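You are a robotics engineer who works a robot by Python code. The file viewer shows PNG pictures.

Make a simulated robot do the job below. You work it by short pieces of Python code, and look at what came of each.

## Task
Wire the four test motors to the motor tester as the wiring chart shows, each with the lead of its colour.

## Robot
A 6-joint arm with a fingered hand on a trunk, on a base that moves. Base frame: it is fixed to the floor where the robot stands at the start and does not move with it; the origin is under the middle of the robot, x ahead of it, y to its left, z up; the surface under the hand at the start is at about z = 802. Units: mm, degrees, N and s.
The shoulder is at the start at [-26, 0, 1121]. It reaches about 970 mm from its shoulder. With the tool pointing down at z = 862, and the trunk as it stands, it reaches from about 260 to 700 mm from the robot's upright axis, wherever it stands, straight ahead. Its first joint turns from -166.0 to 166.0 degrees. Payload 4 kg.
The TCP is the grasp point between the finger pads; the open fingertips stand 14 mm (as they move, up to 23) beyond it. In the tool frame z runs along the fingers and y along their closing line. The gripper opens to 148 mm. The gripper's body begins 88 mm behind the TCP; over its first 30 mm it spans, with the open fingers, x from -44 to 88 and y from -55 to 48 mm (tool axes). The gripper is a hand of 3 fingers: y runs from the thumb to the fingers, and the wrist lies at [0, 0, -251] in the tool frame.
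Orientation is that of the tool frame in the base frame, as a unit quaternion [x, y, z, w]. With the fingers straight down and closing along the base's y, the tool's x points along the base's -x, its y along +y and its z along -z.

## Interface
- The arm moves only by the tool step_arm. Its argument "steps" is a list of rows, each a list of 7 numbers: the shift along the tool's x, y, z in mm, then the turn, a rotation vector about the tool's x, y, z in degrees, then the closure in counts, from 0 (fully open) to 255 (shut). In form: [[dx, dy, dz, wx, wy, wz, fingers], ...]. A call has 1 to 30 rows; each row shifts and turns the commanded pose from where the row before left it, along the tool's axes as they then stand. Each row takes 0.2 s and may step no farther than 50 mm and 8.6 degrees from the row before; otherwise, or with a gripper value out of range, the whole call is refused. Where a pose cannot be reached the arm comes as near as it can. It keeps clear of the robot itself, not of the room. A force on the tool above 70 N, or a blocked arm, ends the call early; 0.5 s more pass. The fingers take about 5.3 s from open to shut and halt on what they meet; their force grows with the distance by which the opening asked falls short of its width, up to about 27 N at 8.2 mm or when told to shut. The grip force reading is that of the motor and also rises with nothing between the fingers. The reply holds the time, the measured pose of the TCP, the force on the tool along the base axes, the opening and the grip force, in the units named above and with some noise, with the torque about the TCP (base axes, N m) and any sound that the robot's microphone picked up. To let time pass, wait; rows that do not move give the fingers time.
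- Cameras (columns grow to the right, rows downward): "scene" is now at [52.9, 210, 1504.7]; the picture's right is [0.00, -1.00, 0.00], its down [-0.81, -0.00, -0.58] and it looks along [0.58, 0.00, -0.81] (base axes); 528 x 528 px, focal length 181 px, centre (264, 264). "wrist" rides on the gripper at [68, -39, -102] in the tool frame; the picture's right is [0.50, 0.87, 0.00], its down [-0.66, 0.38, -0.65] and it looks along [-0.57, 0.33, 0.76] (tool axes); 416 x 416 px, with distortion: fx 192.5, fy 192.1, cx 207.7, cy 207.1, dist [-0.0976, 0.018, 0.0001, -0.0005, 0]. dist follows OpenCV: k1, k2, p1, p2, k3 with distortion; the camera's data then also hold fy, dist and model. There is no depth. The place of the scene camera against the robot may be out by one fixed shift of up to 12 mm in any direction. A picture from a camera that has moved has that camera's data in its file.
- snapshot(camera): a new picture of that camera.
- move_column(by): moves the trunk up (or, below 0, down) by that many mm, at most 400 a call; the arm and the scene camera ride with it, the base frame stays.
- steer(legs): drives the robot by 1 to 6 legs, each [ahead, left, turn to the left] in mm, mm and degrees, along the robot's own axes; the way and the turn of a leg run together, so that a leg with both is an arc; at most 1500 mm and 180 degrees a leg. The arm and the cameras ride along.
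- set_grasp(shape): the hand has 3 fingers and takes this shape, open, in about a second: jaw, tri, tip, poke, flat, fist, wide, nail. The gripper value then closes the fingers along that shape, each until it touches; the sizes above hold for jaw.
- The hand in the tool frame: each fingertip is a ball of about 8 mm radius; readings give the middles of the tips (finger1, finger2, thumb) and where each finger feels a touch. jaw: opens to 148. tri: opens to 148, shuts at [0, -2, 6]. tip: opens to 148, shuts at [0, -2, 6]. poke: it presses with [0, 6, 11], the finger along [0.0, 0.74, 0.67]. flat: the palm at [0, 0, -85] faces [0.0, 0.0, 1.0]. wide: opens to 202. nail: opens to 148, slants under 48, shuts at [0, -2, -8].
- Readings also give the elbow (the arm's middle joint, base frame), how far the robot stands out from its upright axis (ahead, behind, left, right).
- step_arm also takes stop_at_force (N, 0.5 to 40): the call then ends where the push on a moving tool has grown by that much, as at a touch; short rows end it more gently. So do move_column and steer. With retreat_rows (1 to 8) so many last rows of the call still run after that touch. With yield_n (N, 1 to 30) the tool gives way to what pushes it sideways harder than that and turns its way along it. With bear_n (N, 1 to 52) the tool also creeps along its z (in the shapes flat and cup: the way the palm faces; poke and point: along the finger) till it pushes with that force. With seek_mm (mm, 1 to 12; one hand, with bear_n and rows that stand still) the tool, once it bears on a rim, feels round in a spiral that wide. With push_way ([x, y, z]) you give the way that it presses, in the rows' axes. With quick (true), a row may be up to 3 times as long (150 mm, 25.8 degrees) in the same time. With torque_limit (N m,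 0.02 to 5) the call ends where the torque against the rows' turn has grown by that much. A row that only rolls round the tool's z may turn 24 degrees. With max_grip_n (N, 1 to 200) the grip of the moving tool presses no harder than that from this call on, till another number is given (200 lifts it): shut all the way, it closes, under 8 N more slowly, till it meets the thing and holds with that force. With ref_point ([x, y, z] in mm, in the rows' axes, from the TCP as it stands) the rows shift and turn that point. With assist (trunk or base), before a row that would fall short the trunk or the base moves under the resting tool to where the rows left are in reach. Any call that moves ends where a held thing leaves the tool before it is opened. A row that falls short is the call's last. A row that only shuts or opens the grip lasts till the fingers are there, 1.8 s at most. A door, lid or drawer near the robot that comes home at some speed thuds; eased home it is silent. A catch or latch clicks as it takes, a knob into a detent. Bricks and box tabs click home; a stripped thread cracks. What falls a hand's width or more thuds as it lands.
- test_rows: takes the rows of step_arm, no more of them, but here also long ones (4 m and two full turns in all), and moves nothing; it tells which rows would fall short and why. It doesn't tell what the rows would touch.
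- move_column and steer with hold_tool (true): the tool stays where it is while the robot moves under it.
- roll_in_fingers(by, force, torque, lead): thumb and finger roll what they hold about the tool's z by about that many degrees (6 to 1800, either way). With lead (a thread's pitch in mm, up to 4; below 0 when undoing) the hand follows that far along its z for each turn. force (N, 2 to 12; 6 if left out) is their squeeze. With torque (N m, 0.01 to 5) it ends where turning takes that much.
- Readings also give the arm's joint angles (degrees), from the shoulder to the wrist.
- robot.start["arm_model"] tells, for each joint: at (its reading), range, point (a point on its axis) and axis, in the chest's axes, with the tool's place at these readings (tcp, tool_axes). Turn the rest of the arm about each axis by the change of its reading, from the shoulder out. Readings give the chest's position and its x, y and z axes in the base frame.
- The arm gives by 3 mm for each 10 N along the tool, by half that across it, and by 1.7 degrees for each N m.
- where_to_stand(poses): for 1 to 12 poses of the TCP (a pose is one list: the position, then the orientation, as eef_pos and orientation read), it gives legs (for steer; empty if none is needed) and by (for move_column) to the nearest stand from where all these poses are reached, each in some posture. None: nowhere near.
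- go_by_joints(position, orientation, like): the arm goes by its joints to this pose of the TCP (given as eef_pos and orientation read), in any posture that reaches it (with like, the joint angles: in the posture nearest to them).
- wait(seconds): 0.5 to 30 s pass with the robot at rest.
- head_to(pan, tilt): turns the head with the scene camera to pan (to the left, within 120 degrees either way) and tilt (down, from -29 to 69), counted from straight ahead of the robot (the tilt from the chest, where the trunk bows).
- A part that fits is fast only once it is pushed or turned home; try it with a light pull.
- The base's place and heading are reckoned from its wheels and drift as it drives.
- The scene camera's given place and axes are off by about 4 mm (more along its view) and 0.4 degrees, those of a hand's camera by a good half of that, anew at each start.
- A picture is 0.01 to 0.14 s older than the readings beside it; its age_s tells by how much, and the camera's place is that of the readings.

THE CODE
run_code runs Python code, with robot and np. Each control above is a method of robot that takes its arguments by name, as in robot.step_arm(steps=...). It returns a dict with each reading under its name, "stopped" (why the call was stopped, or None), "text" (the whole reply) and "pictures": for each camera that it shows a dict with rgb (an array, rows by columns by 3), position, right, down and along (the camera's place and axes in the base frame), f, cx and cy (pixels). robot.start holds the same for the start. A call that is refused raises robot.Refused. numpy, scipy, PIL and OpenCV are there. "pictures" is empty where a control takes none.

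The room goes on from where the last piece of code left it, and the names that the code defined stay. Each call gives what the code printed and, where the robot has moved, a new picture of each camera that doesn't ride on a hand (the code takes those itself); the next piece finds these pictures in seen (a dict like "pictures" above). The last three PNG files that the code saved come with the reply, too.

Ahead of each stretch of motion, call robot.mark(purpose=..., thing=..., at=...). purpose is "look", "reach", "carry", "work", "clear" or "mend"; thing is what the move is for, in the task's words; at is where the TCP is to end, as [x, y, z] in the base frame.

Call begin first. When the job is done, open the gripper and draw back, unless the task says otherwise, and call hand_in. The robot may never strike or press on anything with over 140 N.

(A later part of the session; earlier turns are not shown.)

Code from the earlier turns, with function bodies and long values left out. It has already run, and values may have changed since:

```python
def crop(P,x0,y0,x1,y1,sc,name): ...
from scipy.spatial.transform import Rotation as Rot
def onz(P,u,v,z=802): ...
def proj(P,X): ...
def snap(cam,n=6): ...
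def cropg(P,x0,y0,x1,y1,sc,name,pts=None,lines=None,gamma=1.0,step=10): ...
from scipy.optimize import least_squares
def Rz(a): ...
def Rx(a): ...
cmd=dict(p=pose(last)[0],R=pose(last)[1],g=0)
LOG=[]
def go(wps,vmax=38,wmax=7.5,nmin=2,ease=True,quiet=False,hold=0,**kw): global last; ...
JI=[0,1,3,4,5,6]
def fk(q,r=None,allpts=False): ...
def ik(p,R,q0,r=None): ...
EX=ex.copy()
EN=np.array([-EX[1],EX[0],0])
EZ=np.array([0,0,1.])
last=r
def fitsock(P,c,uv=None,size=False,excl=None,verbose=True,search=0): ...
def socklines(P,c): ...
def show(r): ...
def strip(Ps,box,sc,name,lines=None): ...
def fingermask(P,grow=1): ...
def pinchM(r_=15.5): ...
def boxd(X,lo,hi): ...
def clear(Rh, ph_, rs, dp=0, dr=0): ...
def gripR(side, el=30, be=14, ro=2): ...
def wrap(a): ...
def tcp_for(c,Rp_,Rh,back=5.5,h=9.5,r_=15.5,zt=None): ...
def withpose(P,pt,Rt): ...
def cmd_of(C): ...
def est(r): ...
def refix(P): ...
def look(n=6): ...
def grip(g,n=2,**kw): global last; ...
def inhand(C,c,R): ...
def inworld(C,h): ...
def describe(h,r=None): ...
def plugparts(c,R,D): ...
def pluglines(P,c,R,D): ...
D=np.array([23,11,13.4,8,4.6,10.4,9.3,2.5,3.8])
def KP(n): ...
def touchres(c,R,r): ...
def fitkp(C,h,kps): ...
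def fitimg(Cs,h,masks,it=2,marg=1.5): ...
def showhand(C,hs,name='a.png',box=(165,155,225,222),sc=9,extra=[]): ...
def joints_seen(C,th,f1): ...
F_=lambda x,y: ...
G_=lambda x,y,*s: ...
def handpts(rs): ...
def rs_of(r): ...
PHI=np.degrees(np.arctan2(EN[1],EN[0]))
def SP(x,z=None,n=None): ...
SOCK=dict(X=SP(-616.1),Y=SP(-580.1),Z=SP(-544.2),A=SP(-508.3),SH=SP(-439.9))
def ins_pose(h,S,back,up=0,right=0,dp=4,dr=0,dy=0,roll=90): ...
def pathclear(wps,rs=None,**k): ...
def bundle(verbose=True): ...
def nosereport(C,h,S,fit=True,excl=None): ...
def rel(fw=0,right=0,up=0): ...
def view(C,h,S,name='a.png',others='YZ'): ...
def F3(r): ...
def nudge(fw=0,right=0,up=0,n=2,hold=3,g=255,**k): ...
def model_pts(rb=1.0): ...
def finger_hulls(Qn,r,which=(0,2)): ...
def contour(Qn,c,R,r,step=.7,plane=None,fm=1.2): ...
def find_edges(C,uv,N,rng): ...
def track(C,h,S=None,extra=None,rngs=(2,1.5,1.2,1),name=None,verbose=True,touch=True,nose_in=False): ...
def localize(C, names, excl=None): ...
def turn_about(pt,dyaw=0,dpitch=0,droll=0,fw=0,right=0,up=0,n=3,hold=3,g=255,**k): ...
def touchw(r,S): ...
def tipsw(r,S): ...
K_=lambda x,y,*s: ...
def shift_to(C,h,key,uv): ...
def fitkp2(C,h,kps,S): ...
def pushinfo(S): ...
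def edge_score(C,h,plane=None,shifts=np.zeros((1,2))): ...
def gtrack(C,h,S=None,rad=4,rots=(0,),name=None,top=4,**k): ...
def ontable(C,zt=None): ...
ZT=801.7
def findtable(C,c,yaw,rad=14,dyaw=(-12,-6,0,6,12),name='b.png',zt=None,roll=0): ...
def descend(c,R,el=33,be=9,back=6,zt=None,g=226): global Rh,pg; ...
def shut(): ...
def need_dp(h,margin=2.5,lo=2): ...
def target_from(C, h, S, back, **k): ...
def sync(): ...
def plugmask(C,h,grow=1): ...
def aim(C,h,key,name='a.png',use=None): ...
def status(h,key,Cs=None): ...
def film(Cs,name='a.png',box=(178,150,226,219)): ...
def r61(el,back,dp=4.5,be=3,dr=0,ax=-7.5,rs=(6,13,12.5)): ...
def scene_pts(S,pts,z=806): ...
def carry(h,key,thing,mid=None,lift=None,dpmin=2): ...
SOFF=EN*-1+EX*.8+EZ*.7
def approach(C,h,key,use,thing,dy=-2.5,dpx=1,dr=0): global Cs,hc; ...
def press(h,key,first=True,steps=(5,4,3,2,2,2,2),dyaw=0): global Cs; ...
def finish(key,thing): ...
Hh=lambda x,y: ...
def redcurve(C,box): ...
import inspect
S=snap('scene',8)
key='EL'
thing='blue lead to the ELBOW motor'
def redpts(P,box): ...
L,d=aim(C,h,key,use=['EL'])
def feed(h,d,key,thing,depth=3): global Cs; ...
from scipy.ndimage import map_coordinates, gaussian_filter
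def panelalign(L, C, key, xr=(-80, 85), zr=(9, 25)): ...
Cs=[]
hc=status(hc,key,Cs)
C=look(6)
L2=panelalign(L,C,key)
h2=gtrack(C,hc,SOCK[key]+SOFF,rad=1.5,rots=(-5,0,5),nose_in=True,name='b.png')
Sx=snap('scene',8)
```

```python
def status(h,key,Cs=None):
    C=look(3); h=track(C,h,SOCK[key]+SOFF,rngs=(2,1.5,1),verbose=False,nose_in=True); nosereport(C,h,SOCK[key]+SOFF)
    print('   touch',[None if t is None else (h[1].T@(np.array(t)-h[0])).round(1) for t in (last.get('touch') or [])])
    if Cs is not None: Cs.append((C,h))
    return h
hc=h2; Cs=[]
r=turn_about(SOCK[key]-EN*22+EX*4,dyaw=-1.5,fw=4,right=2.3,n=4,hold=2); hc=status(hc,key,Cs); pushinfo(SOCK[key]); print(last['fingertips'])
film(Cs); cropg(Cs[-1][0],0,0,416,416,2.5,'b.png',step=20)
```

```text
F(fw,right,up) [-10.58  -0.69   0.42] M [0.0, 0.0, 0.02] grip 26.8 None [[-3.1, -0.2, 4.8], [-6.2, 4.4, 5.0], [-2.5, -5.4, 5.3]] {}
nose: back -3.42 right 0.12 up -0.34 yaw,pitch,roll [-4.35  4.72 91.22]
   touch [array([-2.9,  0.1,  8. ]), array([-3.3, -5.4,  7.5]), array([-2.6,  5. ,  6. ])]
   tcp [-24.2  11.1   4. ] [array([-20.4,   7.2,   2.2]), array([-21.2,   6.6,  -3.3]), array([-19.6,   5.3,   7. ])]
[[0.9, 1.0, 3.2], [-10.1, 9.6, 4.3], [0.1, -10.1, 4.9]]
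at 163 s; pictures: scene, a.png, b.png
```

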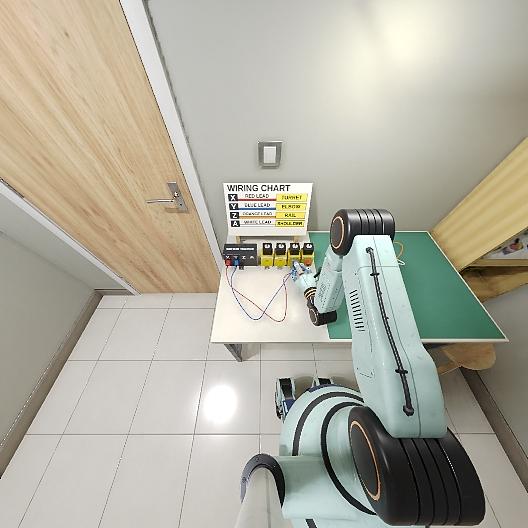

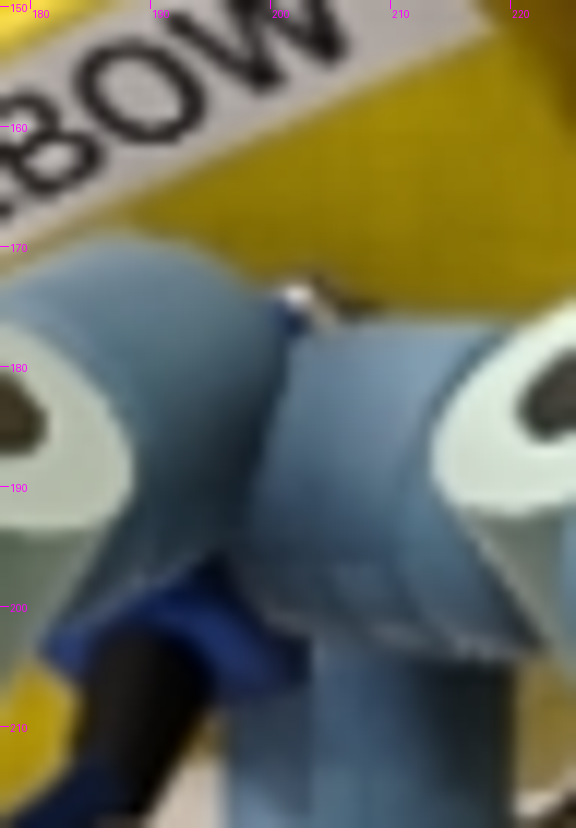

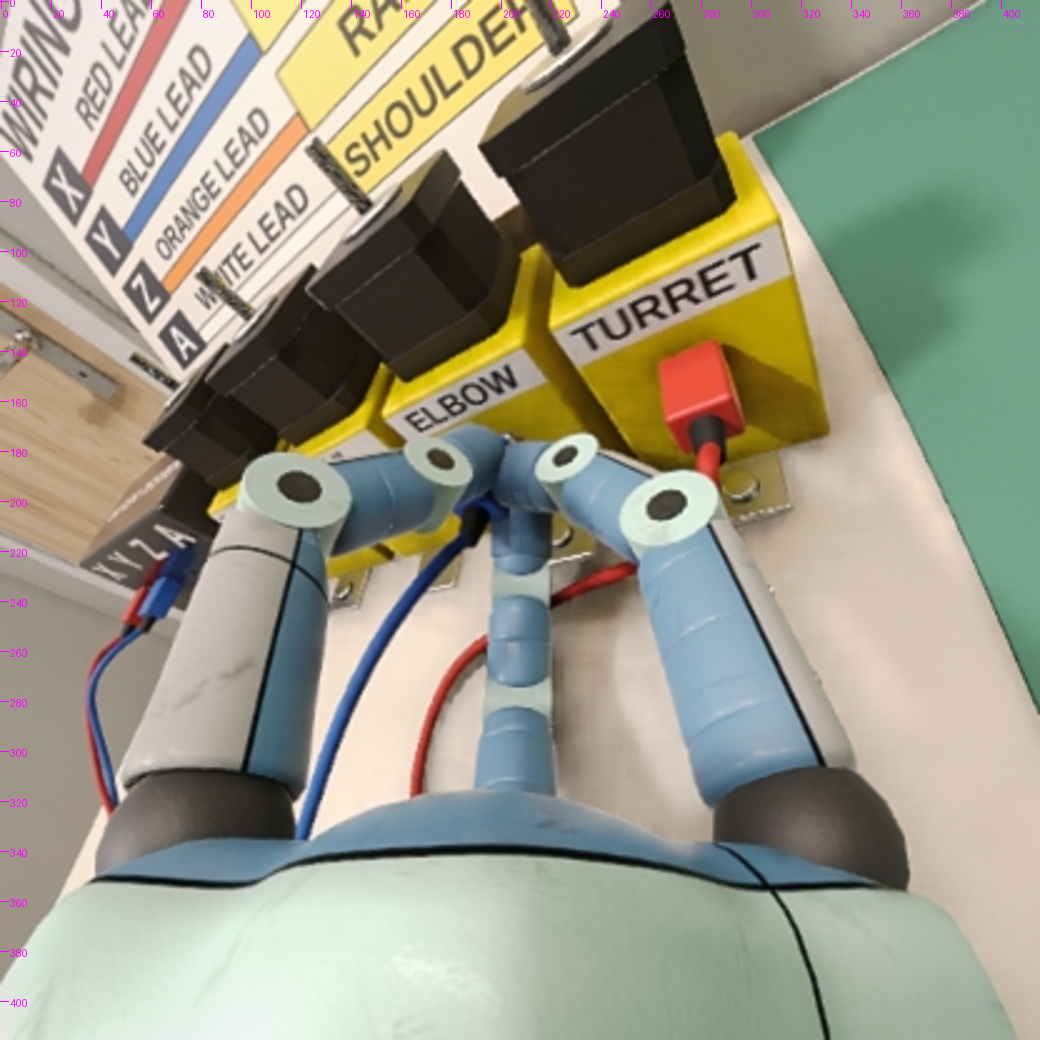

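```python
r=nudge(4,-1.8,0,n=4,hold=2); hc=status(hc,key,Cs); pushinfo(SOCK[key]); print(last['fingertips'])
film(Cs)
```

```text
F(fw,right,up) [-16.82   3.1    0.79] M [0.02, 0.0, -0.07] grip 27.4 None {}
nose: back -4.39 right 0.42 up -0.39 yaw,pitch,roll [-3.85  5.76 88.66]
   touch [array([-2.1, -0.6,  7.8]), array([-2.7, -5.6,  7.2]), array([-3. ,  5.6,  6.4])]
   tcp [-23.1  11.9   4.8] [array([-18.6,   7.6,   2.1]), array([-19.6,   7. ,  -2.9]), array([-18.8,   6. ,   8.3])]
[[0.9, 1.0, 3.2], [-8.6, 9.0, 5.4], [0.2, -10.4, 4.4]]
at 165 s; pictures: scene, a.png
```

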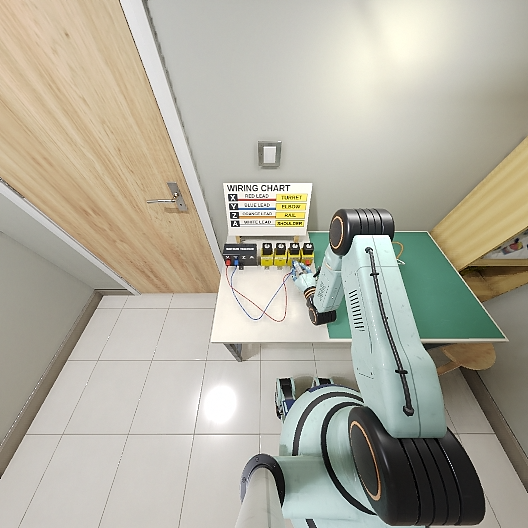

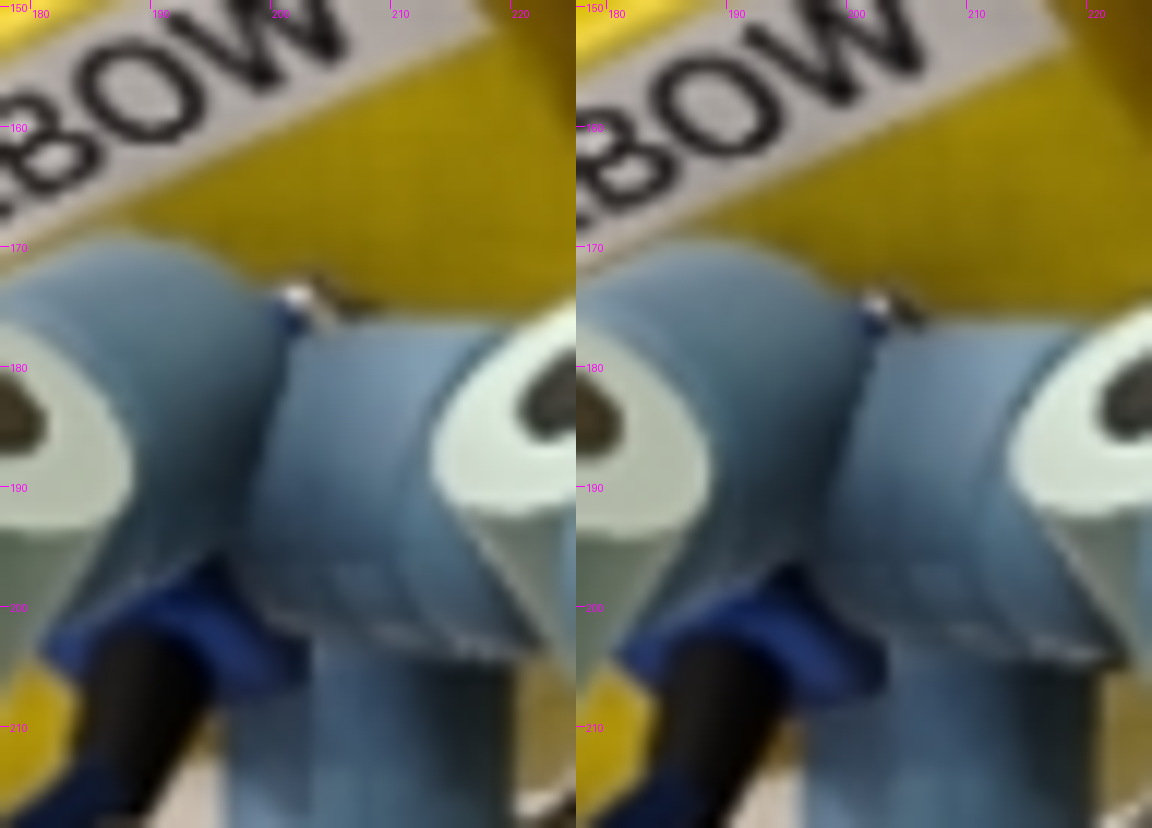

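```python
snapped=False
for i,s in enumerate([3,2.5,2]):
    r=turn_about(SOCK[key]-EN*19+EX*6,dyaw=-1 if i<2 else 0,fw=s,right=-.7,n=3,hold=2); hc=status(hc,key,Cs); pushinfo(SOCK[key])
    snapped|=r.get('heard')=='snap'
    tt=[hc[1].T@(np.array(t)-hc[0]) for t in (r.get('touch') or [None]*3)[1:] if t is not None]
    if snapped or F3(r)[0]<-25 or len(tt)<2 or np.mean(tt,0)[0]>1: break
film(Cs[-4:]); cropg(Cs[-1][0],0,0,416,416,2.5,'b.png',step=20); print(snapped)
```

```text
F(fw,right,up) [-17.36   4.01  -0.38] M [-0.01, 0.0, -0.11] grip 27.3 None [[-4.1, -0.2, 5.6], [-6.2, 5.6, 5.0], [-1.6, -5.8, 4.9]] {'heard': 'snap'}
nose: back -7.63 right 0.55 up -0.79 yaw,pitch,roll [-3.74  6.03 88.12]
   touch [array([-2.1, -0.2,  7.1]), array([-2.7, -6.3,  7.8]), array([-2.6,  5.9,  7.1])]
   tcp [-19.6  11.8   4.6] [array([-15.3,   7. ,   2.2]), array([-16.6,   7.9,  -3.8]), array([-15.1,   6.8,   8.4])]
True
at 166 s; pictures: scene, a.png, b.png
```

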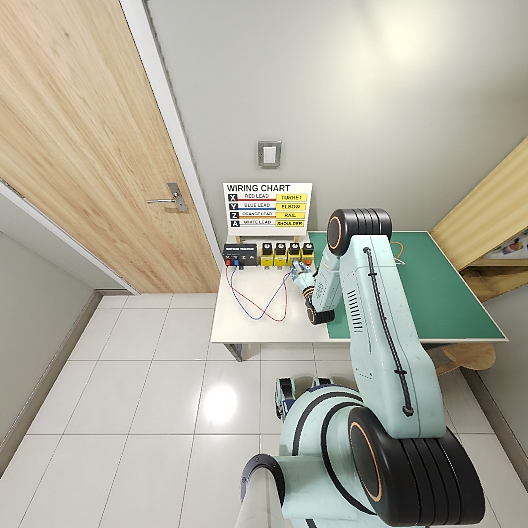

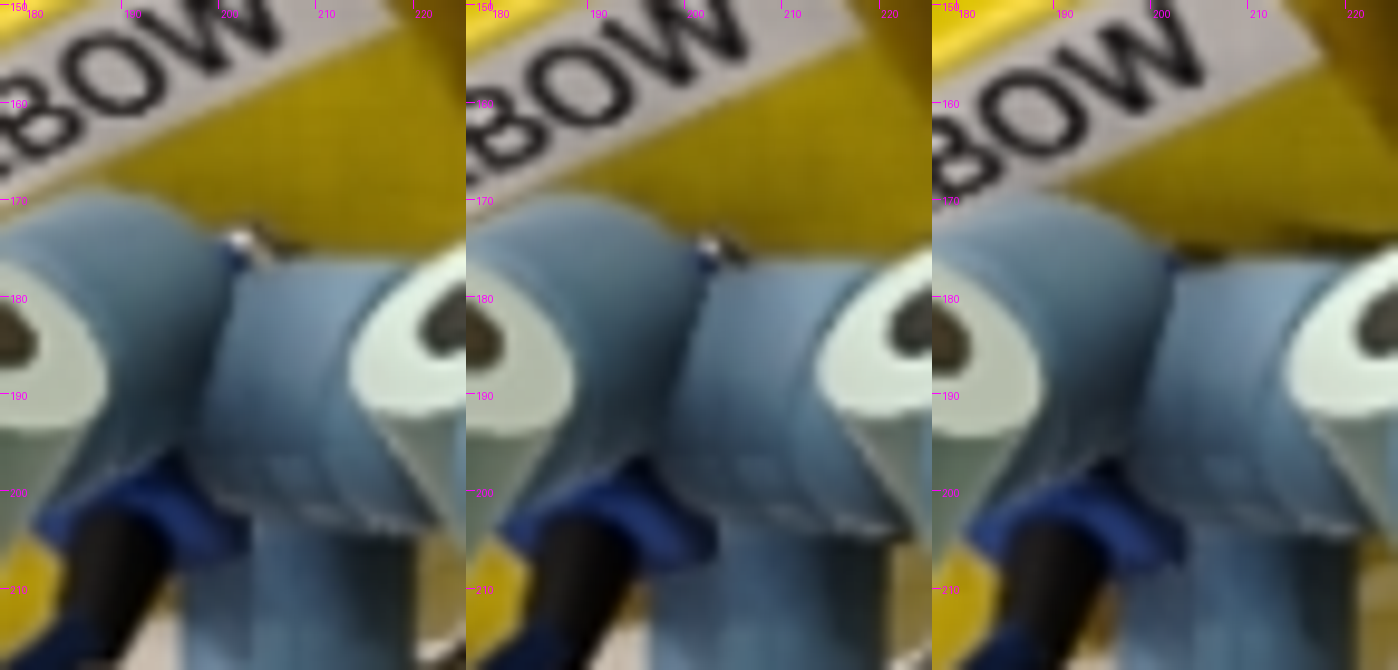

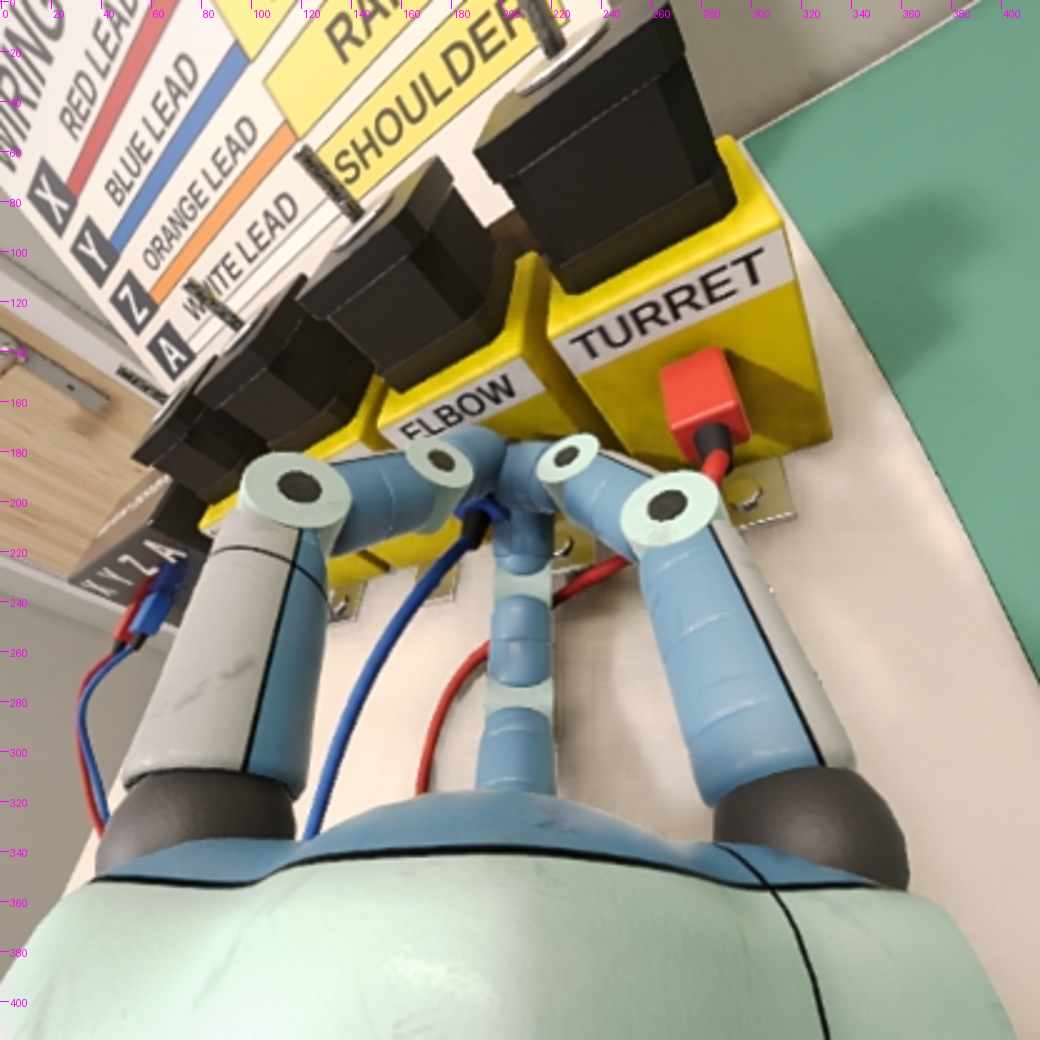

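```python
r=nudge(2,-.4,0,n=2,hold=2); hc=status(hc,key,Cs); pushinfo(SOCK[key])
Cf=finish(key,thing)
```

```text
F(fw,right,up) [-19.47   4.77   0.6 ] M [-0.02, 0.02, -0.13] grip 26.6 None {}
nose: back -7.32 right 0.39 up -0.69 yaw,pitch,roll [-1.58  5.57 88.61]
   touch [array([-1.6,  0.5,  7.8]), array([-2.6, -5.7,  7.2]), array([-3.1,  6. ,  6.4])]
   tcp [-19.4  12.6   4.6] [array([-14.8,   8.4,   2.7]), array([-16.4,   7.9,  -3.4]), array([-15.8,   6.8,   8.4])]
F(fw,right,up) [ 1.18 -2.78 -0.55] M [0.02, -0.03, -0.07] grip 26.6 None {}
   tcp [-20.7  11.8   5.3] [array([-17.7,   8.2,   3.9]), array([-17.7,   6.6,  -3. ]), array([-16.1,   6.6,   9.5])]
F(fw,right,up) [ 4.77 -3.23 -1.21] M [0.02, -0.01, -0.1] grip 27.1 None {}
   tcp [-21.1  11.8   5.6] [array([-18.3,   7.7,   4.9]), array([-17.7,   7.2,  -2. ]), array([-16.4,   6.3,   9.3])]
[-1.79 -3.44 -0.2 ] [[41.3, 21.5, -9.6], None, None] [array([-17.3,  31.6,   2.8]), array([-29. ,   1.1, -10.3]), array([-19. ,   1.5,  22.4])]
scores [0.52 0.52 0.52 0.52] edges 126 med 0.19 sd [0.22 0.14 0.41 2.15 0.74 0.81]
nose: back -7.22 right 0.70 up -0.45 yaw,pitch,roll [-5.64  5.37 85.53]
at 171 s; pictures: scene, b.png, a.png
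```

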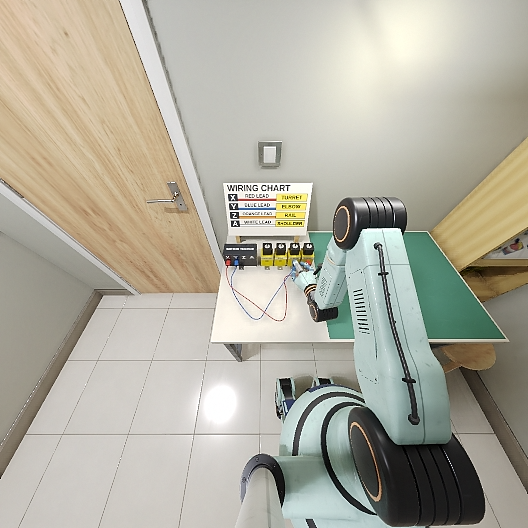

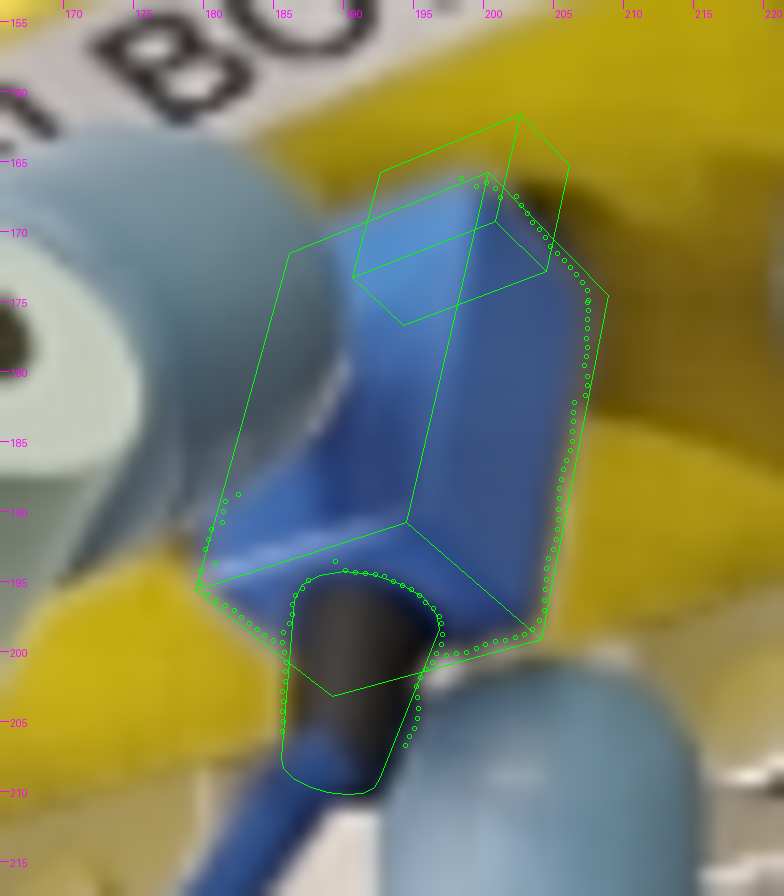

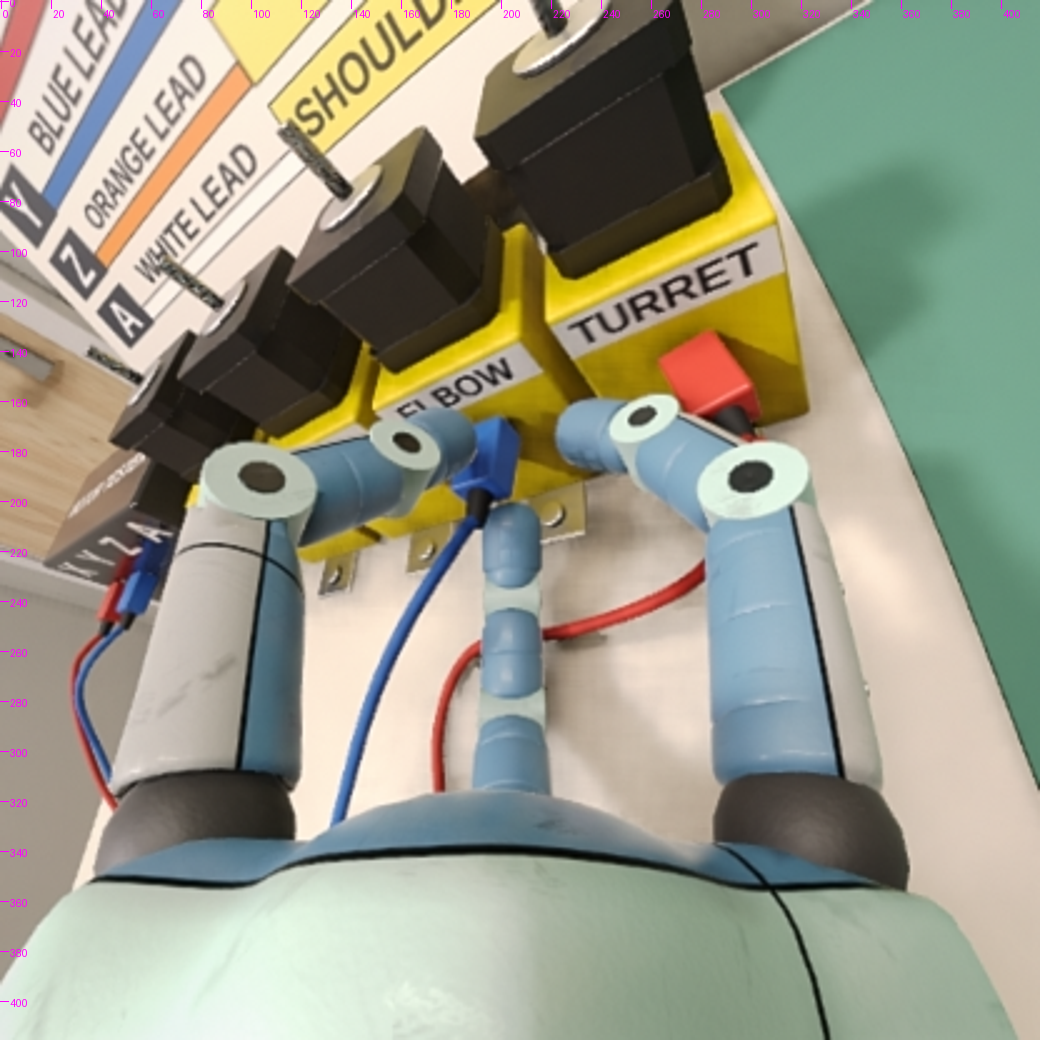

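```python
R0=cmd['R']
wps=[(rel(-14,0,.5),R0,218),(rel(-30,12,5),R0,218),(rel(-46,34,40),R0,215)]
robot.mark(purpose='clear',thing=thing,at=wps[-1][0].tolist())
r=go(wps,vmax=14,hold=1); sync()
C=look(6); Sx=snap('scene',10); cropg(C,0,0,416,416,2.5,'a.png',step=20); crop(Sx,205,235,335,345,8,'c.png')
for k in ['EL','TU']:
    S_=SOCK[k]+SOFF; hx=gtrack(C,inhand(C,S_-EN*11.5,Rz(PHI)@Rx(90)),S_,rots=(-4,0,4),name='b.png',touch=False,nose_in=True); nosereport(C,hx,S_)
print([(j['range']) for j in robot.start['arm_model']['joints']] if 'joints' in robot.start['arm_model'] else robot.start['arm_model'])
print(r['text'])
```

```text
{'stopped': None, 'time_s': 173.1, 'eef_pos': [597.3, 344.4, 888.2], 'force': [0.5, -0.8, -0.5], 'moment': [0.0, -0.01, 0.01], 'finger_gap': 22.9, 'finger_force': 0.0, 'fingertips': [[17.3, 8.8, 5.9], [-16.9, 9.9, 5.7], [0.5, -20.2, 6.3]]}
err [ 0.78 -2.43 -0.48] [0.07 0.1  0.15]
scores [0.58 0.57 0.57 0.57] edges 77 med 0.11 sd [0.25 0.17 0.56 3.45 1.35 1.25]
nose: back -8.49 right 1.04 up 0.04 yaw,pitch,roll [-7.86  0.74 85.76]
scores [0.3  0.3  0.3  0.28] edges 62 med 0.15 sd [0.67 0.88 1.02 2.37 2.31 6.5 ]
nose: back -8.18 right -1.04 up 0.40 yaw,pitch,roll [ 9.45 -2.94 82.45]
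{'at': [-1.29, 9.1, 0.0, 102.21, -0.2, 60.84, -88.63], 'range': [[-164.0, 164.0], [-84.0, 118.0], [0.0, 0.0], [2.0, 147.0], [-164.0, 164.0], [-115.0, 115.0], [-172.0, 172.0]], 'point': [[30.0, 0.0, -167.5], [30.0, 0.0, 0.0], [47.8, 0.4, 110.9], [126.7, 2.2, 363.7], [243.5, 4.8, 358.9], [462.4, 9.7, 273.6], [472.0, 9.7, 204.2]], 'axis': [[0.0, 0.0, -1.0], [-0.0224, 0.9997, 0.0], [0.0, 0.0, 0.0], [-0.0224, 0.9997, 0.0], [0.9314, 0.0209, -0.3633], [-0.0237, 0.9997, -0.0033], [0.1368, -0.0001, -0.9906]], 'slides': [False, False, False, False, False, False, False], 'tcp': [496.7, 9.7, 25.2], 'tool_axes': [[-0.9906, 0.0, -0.1368], [0.0, 1.0, -0.0001], [0.1368, -0.0001, -0.9906]]}
time_s: 173.1
eef_pos: [597.3, 344.4, 888.2]
orientation: [0.74, -0.303, 0.448, -0.399]
force: [0.5, -0.8, -0.5]
moment: [0.0, -0.01, 0.01]
finger_gap: 22.9
finger_force: 0.0
shape: jaw
fingertips: [[17.3, 8.8, 5.9], [-16.9, 9.9, 5.7], [0.5, -20.2, 6.3]]
joint angles: [6.1, 48.1, 0.0, 141.8, -18.1, -90.8, 149.0]
elbow: [437.5, 271.6, 1300.0]
joints allow a turn about the tool's z of: [20.0, -320.0]
trunk travel left (down, up): [-271.0, 46.0]
robot x, y, heading: [130.7, 267.2, 7.0]
stands out: [492.0, 281.0, 335.0, 260.0]
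chest position: [77.4, 260.5, 1125.6]
chest axes: [[0.9836, 0.1173, -0.1367], [-0.1184, 0.993, 0.0], [0.1357, 0.0162, 0.9906]]
head pan, tilt: [0.0, 54.5]
at 173 s; pictures: scene, a.png, c.png, b.png
```

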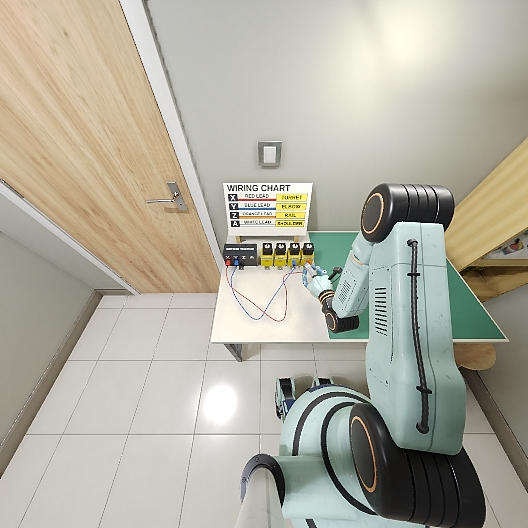

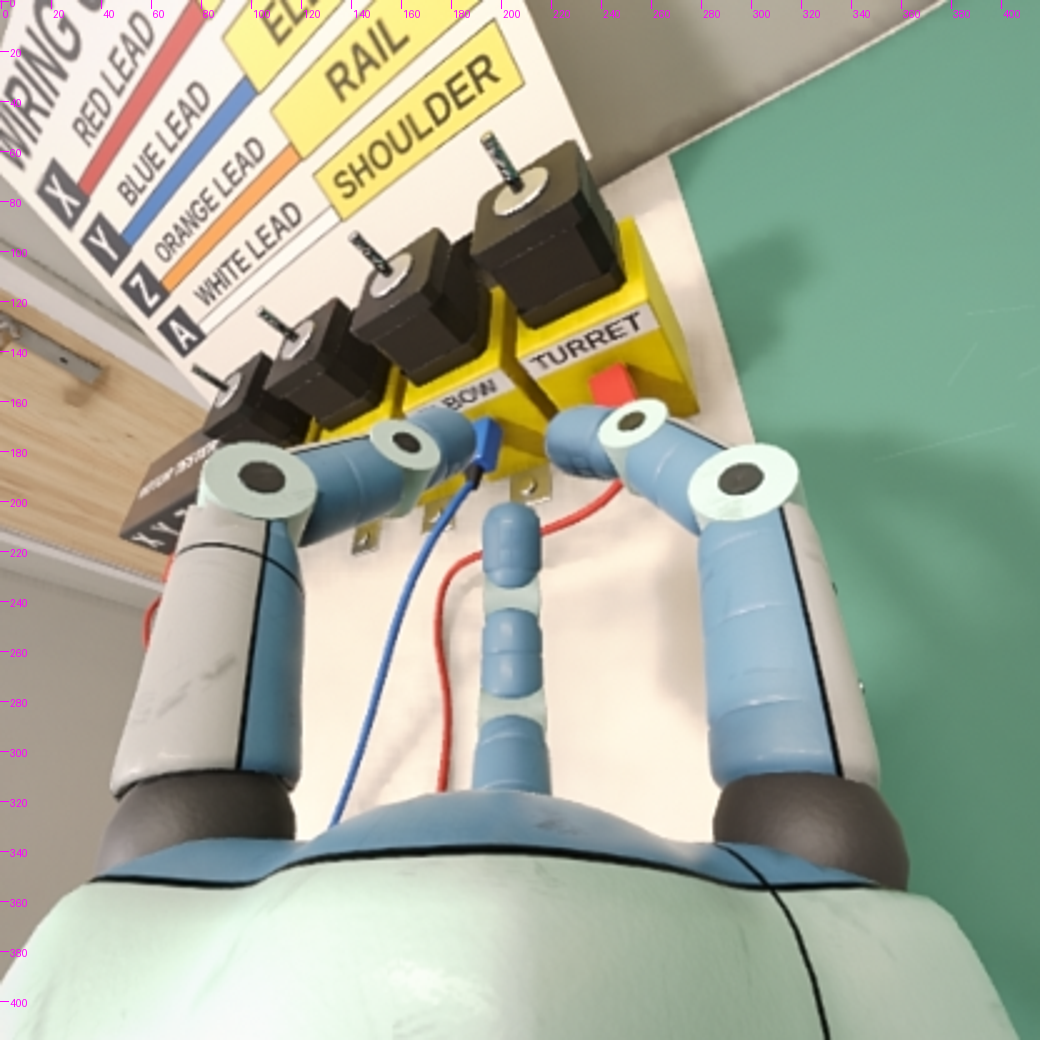

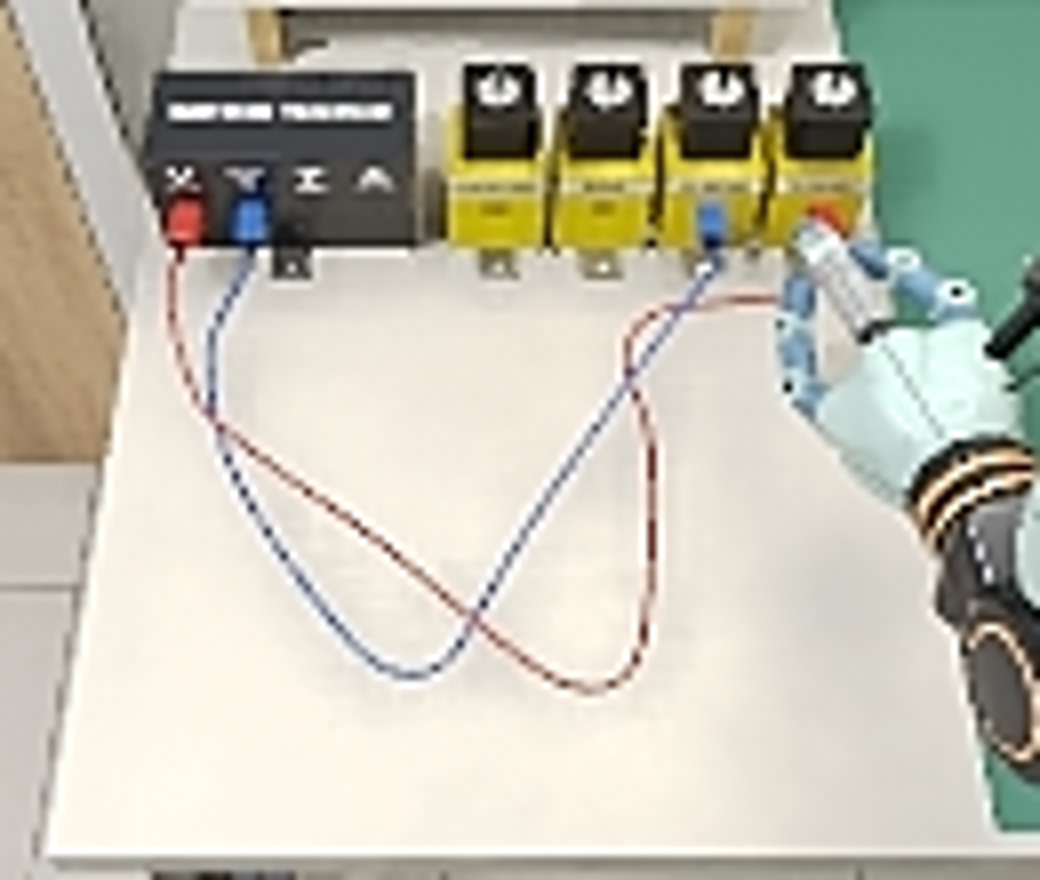

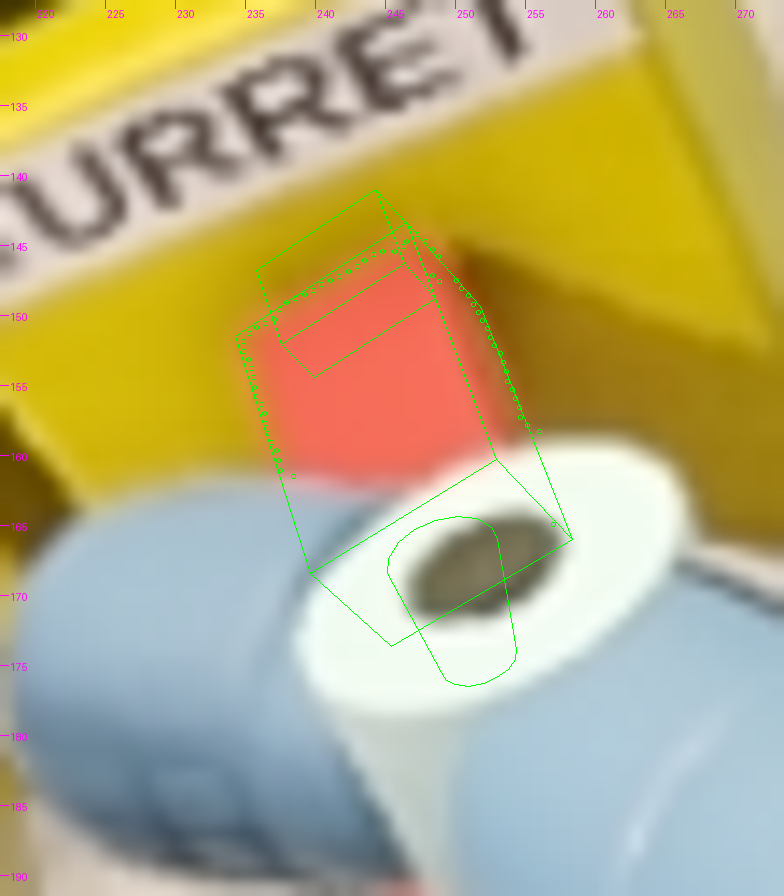

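```python
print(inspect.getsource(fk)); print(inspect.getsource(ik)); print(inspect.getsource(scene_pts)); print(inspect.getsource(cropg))
crop(S,350,228,420,285,15,'a.png'); crop(S,240,330,528,528,4,'b.png')
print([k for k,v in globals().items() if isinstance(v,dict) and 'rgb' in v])
```

```text
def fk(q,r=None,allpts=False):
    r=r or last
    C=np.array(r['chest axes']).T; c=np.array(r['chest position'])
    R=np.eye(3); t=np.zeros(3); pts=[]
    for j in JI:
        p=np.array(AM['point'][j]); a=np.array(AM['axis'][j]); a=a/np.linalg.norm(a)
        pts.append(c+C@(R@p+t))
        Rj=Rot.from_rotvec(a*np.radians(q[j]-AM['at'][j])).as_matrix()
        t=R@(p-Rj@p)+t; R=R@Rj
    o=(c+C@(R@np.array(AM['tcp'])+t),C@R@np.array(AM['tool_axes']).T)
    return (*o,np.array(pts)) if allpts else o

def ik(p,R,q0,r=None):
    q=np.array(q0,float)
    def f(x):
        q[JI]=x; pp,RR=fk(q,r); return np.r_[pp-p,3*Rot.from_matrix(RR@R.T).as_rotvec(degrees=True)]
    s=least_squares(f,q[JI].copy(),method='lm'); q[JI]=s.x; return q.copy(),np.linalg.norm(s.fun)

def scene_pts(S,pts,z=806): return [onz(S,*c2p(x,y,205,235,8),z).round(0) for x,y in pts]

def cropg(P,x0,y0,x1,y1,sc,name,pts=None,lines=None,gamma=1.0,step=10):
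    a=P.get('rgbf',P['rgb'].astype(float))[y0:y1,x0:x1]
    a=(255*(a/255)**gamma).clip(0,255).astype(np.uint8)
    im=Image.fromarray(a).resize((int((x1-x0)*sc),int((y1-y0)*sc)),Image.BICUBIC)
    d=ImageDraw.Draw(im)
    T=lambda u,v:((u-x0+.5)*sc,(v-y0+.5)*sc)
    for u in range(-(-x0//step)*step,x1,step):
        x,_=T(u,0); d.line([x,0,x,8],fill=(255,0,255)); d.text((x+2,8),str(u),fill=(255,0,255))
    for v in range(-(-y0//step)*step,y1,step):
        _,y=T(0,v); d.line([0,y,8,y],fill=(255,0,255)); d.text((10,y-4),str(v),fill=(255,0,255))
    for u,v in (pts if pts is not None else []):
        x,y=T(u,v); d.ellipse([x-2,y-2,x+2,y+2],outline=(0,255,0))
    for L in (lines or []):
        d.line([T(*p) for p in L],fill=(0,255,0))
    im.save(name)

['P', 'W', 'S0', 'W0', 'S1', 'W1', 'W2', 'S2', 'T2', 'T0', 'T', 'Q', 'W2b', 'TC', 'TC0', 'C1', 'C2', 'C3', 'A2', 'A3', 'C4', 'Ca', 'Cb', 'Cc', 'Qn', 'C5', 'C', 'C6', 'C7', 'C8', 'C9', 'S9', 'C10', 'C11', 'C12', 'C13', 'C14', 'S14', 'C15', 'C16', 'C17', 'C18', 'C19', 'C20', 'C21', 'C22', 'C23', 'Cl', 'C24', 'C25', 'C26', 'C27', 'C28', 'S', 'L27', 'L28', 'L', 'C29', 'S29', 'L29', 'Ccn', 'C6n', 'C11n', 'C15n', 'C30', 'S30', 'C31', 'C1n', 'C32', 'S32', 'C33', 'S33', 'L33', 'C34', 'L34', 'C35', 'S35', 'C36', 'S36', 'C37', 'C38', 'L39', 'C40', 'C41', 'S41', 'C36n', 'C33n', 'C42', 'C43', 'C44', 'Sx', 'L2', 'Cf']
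at 173 s; pictures: a.png, b.png
```

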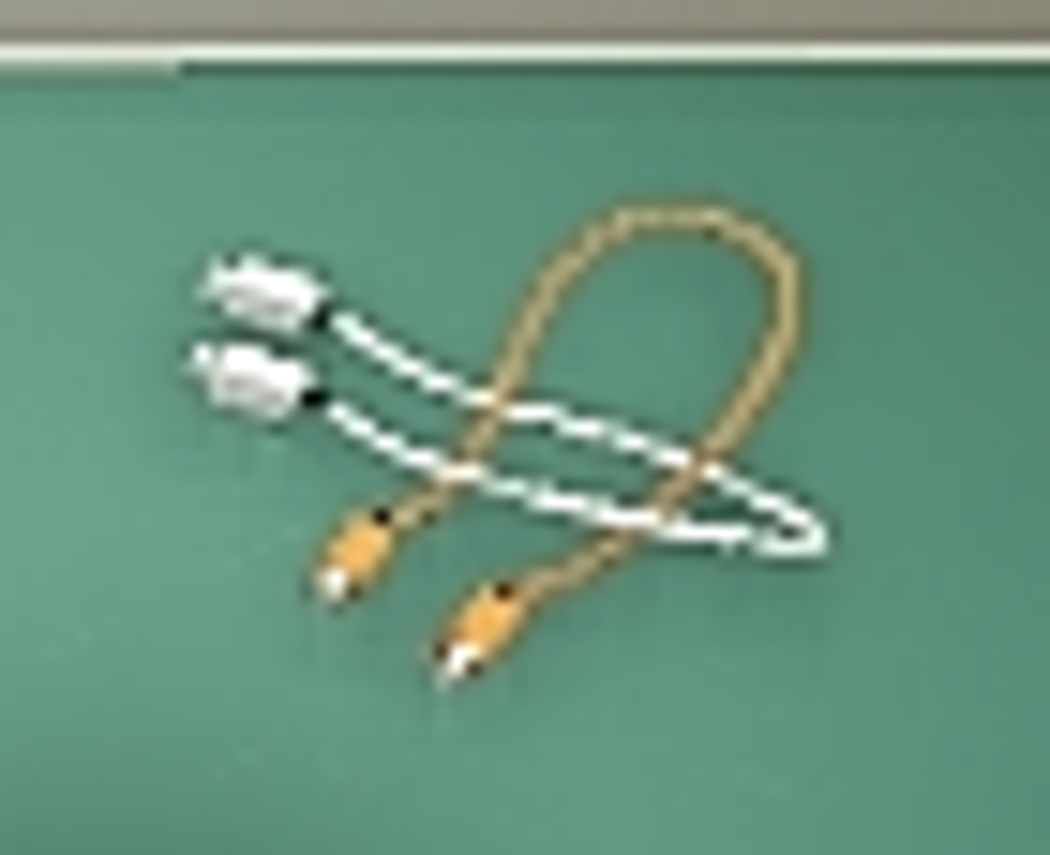

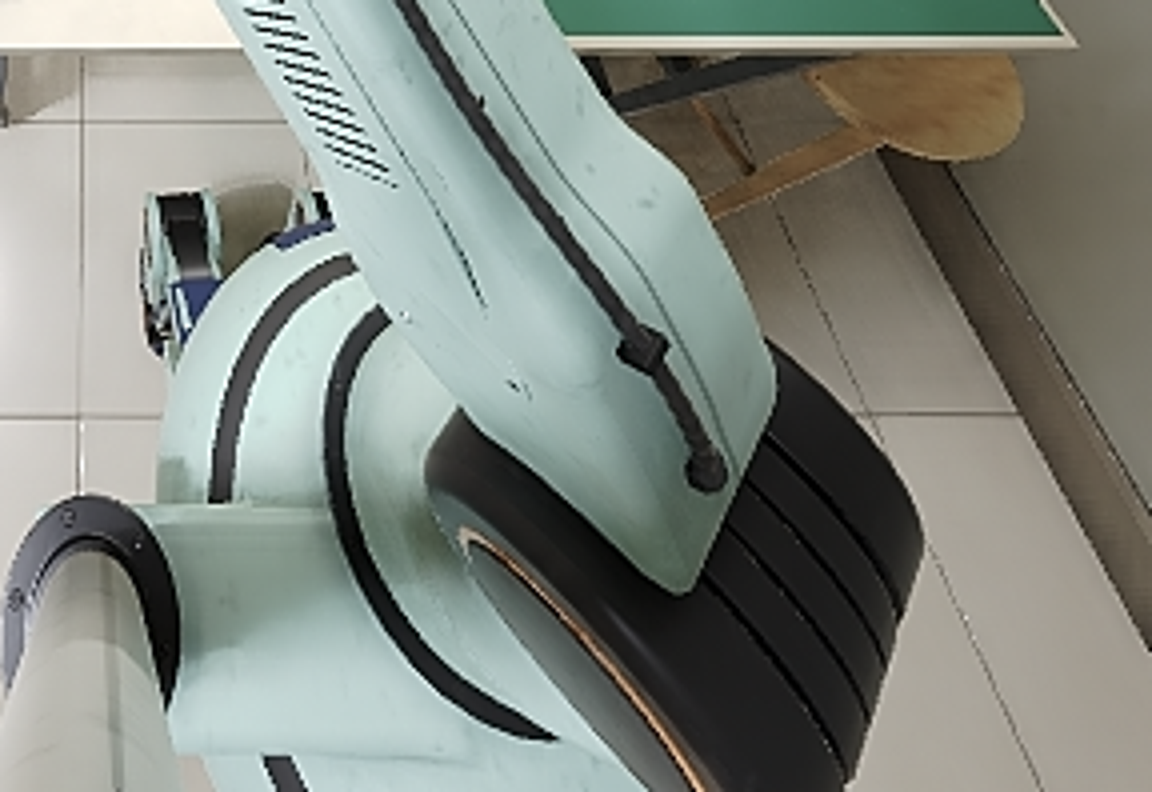

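```python
def shifted(right,fw=0,turn=0,r=None):
    r=dict(r or last); b=np.r_[r['robot x, y, heading'][:2],0]; T=Rz(turn)
    r['chest position']=b+T@(np.array(r['chest position'])-b)+EX*right+EN*fw; r['chest axes']=(T@np.array(r['chest axes']).T).T; return r
cO=np.array([680,-6,810.]); cW=np.array([776,37,810.])
def gp(c,yaw,el=32,be=8,up=0):
    R=Rz(yaw); Rh=R@gripR(1,el,be,-1); return tcp_for(c,R,Rh,back=5.5,h=6.3+up,r_=15),Rh
hn=(lambda p,R:(R.T@(cO-p),R.T@Rz(143)))(*gp(cO,143))
for right,fw in [(0,0),(200,20),(260,20),(320,20),(380,20),(440,20)]:
    rr=shifted(right,fw); print('right',right,'fw',fw,'base',(np.r_[last['robot x, y, heading'][:2],0]+EX*right+EN*fw).round(0))
    for el in (32,40):
        q,e=ik(*gp(cO,143,el),[10,60,0,40,60,100,70],rr); print('  orange',el,q[JI].round(0),round(e,1))
    q,e=ik(*gp(cW,72),[10,50,0,70,70,60,50],rr); print('  white',q[JI].round(0),round(e,1))
    for k,dy in [('Z',-3),('A',-3),('SH',-14),('RA',-14)]:
        q,e=ik(*ins_pose(hn,SOCK[k],0,dp=5,dy=dy),[-30,55,0,120,0,-90,150],rr); print('  ',k,q[JI].round(0),round(e,1))
prev=None
for i,(c_,r_) in enumerate(LOG):
    q=np.array(r_['joint angles'])
    if prev is not None and q[5]*prev[5]<0: print(i,prev,q,r_['time_s'],LOG[i-1][1]['time_s'],r_['eef_pos'])
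    prev=q
print('stool',onz(S,240+700/4,330+215/4,0),onz(S,240+750/4,330+175/4,0),'wall',onz(S,240+1020/4,330+415/4,0),'table corner',onz(S,240+1075/4,330+48/4,802),'back',onz(S,400,231,802))
```

```text
right 0 fw 0 base [131. 267.   0.]
  orange 32 [  38.   86.   12.   21.  109. -101.] 88.7
  orange 40 [  37.   85.   12.   18.  107. -102.] 69.9
  white [ 42.  92.  12.  62.  87. -52.] 6.9
   Z [-25.  59. 118.  -4. -84. 154.] 0.0
   A [-20.  59. 121.  -9. -86. 154.] 0.0
   SH [-18.  59. 125.  -0. -91. 155.] 0.0
   RA [ -9.  59. 127. -10. -93. 154.] 0.0
right 200 fw 20 base [175.  71.   0.]
  orange 32 [ 25.  90.  12.  30. 120. -90.] 12.5
  orange 40 [ 24.  95.  -2.  28. 124. -86.] 0.0
  white [ 29.  62.  79.  76.  65. -83.] 0.0
   Z [-48.  64.  98.  19. -69. 148.] 0.0
   A [-45.  63. 103.  16. -73. 150.] 0.0
   SH [-45.  62. 109.  27. -78. 151.] 0.0
   RA [-38.  60. 116.  20. -84. 154.] 0.0
right 260 fw 20 base [182.  12.   0.]
  orange 32 [ 20.  85.  24.  31. 115. -89.] 0.0
  orange 40 [ 19. 104. -20.  34. 129. -76.] 0.0
  white [ 24.  59.  86.  83.  61. -87.] 0.0
   Z [-52.  67.  87.  25. -63. 143.] 0.0
   A [-49.  65.  94.  22. -67. 146.] 0.0
   SH [-50.  64. 100.  33. -73. 146.] 0.0
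   RA [-44.  62. 109.  27. -78. 151.] 0.0
right 320 fw 20 base [190. -48.   0.]
  orange 32 [ 16.  77.  41.  32. 106. -90.] 0.0
  orange 40 [ 14.  69.  53.  29.  94. -92.] 0.0
  white [ 18.  57.  92.  89.  58. -90.] 0.0
   Z [-55.  72.  74.  32. -57. 137.] 0.0
   A [-53.  69.  82.  28. -60. 141.] 0.0
   SH [-54.  67.  89.  39. -68. 141.] 0.0
   RA [-50.  64. 100.  33. -73. 147.] 0.0
right 380 fw 20 base [ 197. -108.    0.]
  orange 32 [ 11.  73.  48.  35. 100. -89.] 0.0
  orange 40 [  9.  67.  58.  32.  90. -90.] 0.0
  white [ 12.  55.  96.  96.  55. -93.] 0.0
   Z [-58.  79.  57.  40. -49. 127.] 0.0
   A [-57.  74.  68.  35. -54. 134.] 0.0
   SH [-57.  72.  76.  45. -63. 133.] 0.0
   RA [-54.  67.  89.  38. -68. 141.] 0.0
right 440 fw 20 base [ 204. -167.    0.]
  orange 32 [  6.  72.  53.  38.  95. -87.] 0.0
  orange 40 [  4.  65.  61.  34.  86. -88.] 0.0
  white [  6.  54.  98. 103.  52. -96.] 0.0
   Z [-61.  93.  26.  56. -39. 107.] 0.0
   A [-60.  83.  48.  44. -46. 122.] 0.0
   SH [-60.  78.  59.  52. -57. 123.] 0.0
   RA [-57.  72.  76.  45. -63. 133.] 0.0
stool [ 338.5 -550.4    0. ] [ 411.52 -660.26    0.  ] wall [ 128.57 -943.63    0.  ] table corner [ 417.44 -385.11  802.  ] back [ 966.84 -170.94  802.  ]
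at 173 s; pictures: none, as the robot has not moved
```

```python
Sbefore=Sx; Cbefore=C
thing='orange lead'
robot.mark(purpose='reach',thing=thing,at=gp(cO,143)[0].tolist())
H,rad,nm=handpts(rs_of(last)); p,R=est(last); X=H@R.T+p; print('lowest',(X[:,2]-rad).min()-ZT,nm[(X[:,2]-rad).argmin()])
r=robot.steer(legs=[[20,-320,0]]); last=r; print(r['text']); sync(); LOG.append((dict(cmd),{k:v for k,v in r.items() if k!='pictures'}))
S=snap('scene',10); C=look(6); crop(S,0,0,528,528,2,'s.png'); cropg(C,0,0,416,416,2.5,'a.png',step=20)
```

```text
lowest 52.25724305106303 f22
time_s: 176.7
eef_pos: [655.3, 40.5, 887.4]
orientation: [0.741, -0.301, 0.447, -0.401]
force: [-0.1, -0.5, 0.1]
moment: [0.0, -0.01, -0.01]
finger_gap: 22.9
finger_force: 0.0
shape: jaw
fingertips: [[17.3, 8.8, 5.9], [-16.9, 9.9, 5.7], [0.5, -20.2, 6.3]]
joint angles: [6.1, 48.1, 0.0, 141.6, -18.1, -90.7, 149.1]
elbow: [492.8, -32.7, 1300.4]
trunk travel left (down, up): [-271.0, 46.0]
robot x, y, heading: [188.6, -37.7, 6.8]
stands out: [493.0, 281.0, 334.0, 260.0]
chest position: [136.1, -45.9, 1125.4]
chest axes: [[0.9827, 0.1248, -0.1368], [-0.1259, 0.992, 0.0002], [0.1358, 0.017, 0.9906]]
head pan, tilt: [0.0, 54.5]
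at 177 s; pictures: scene, s.png, a.png
```

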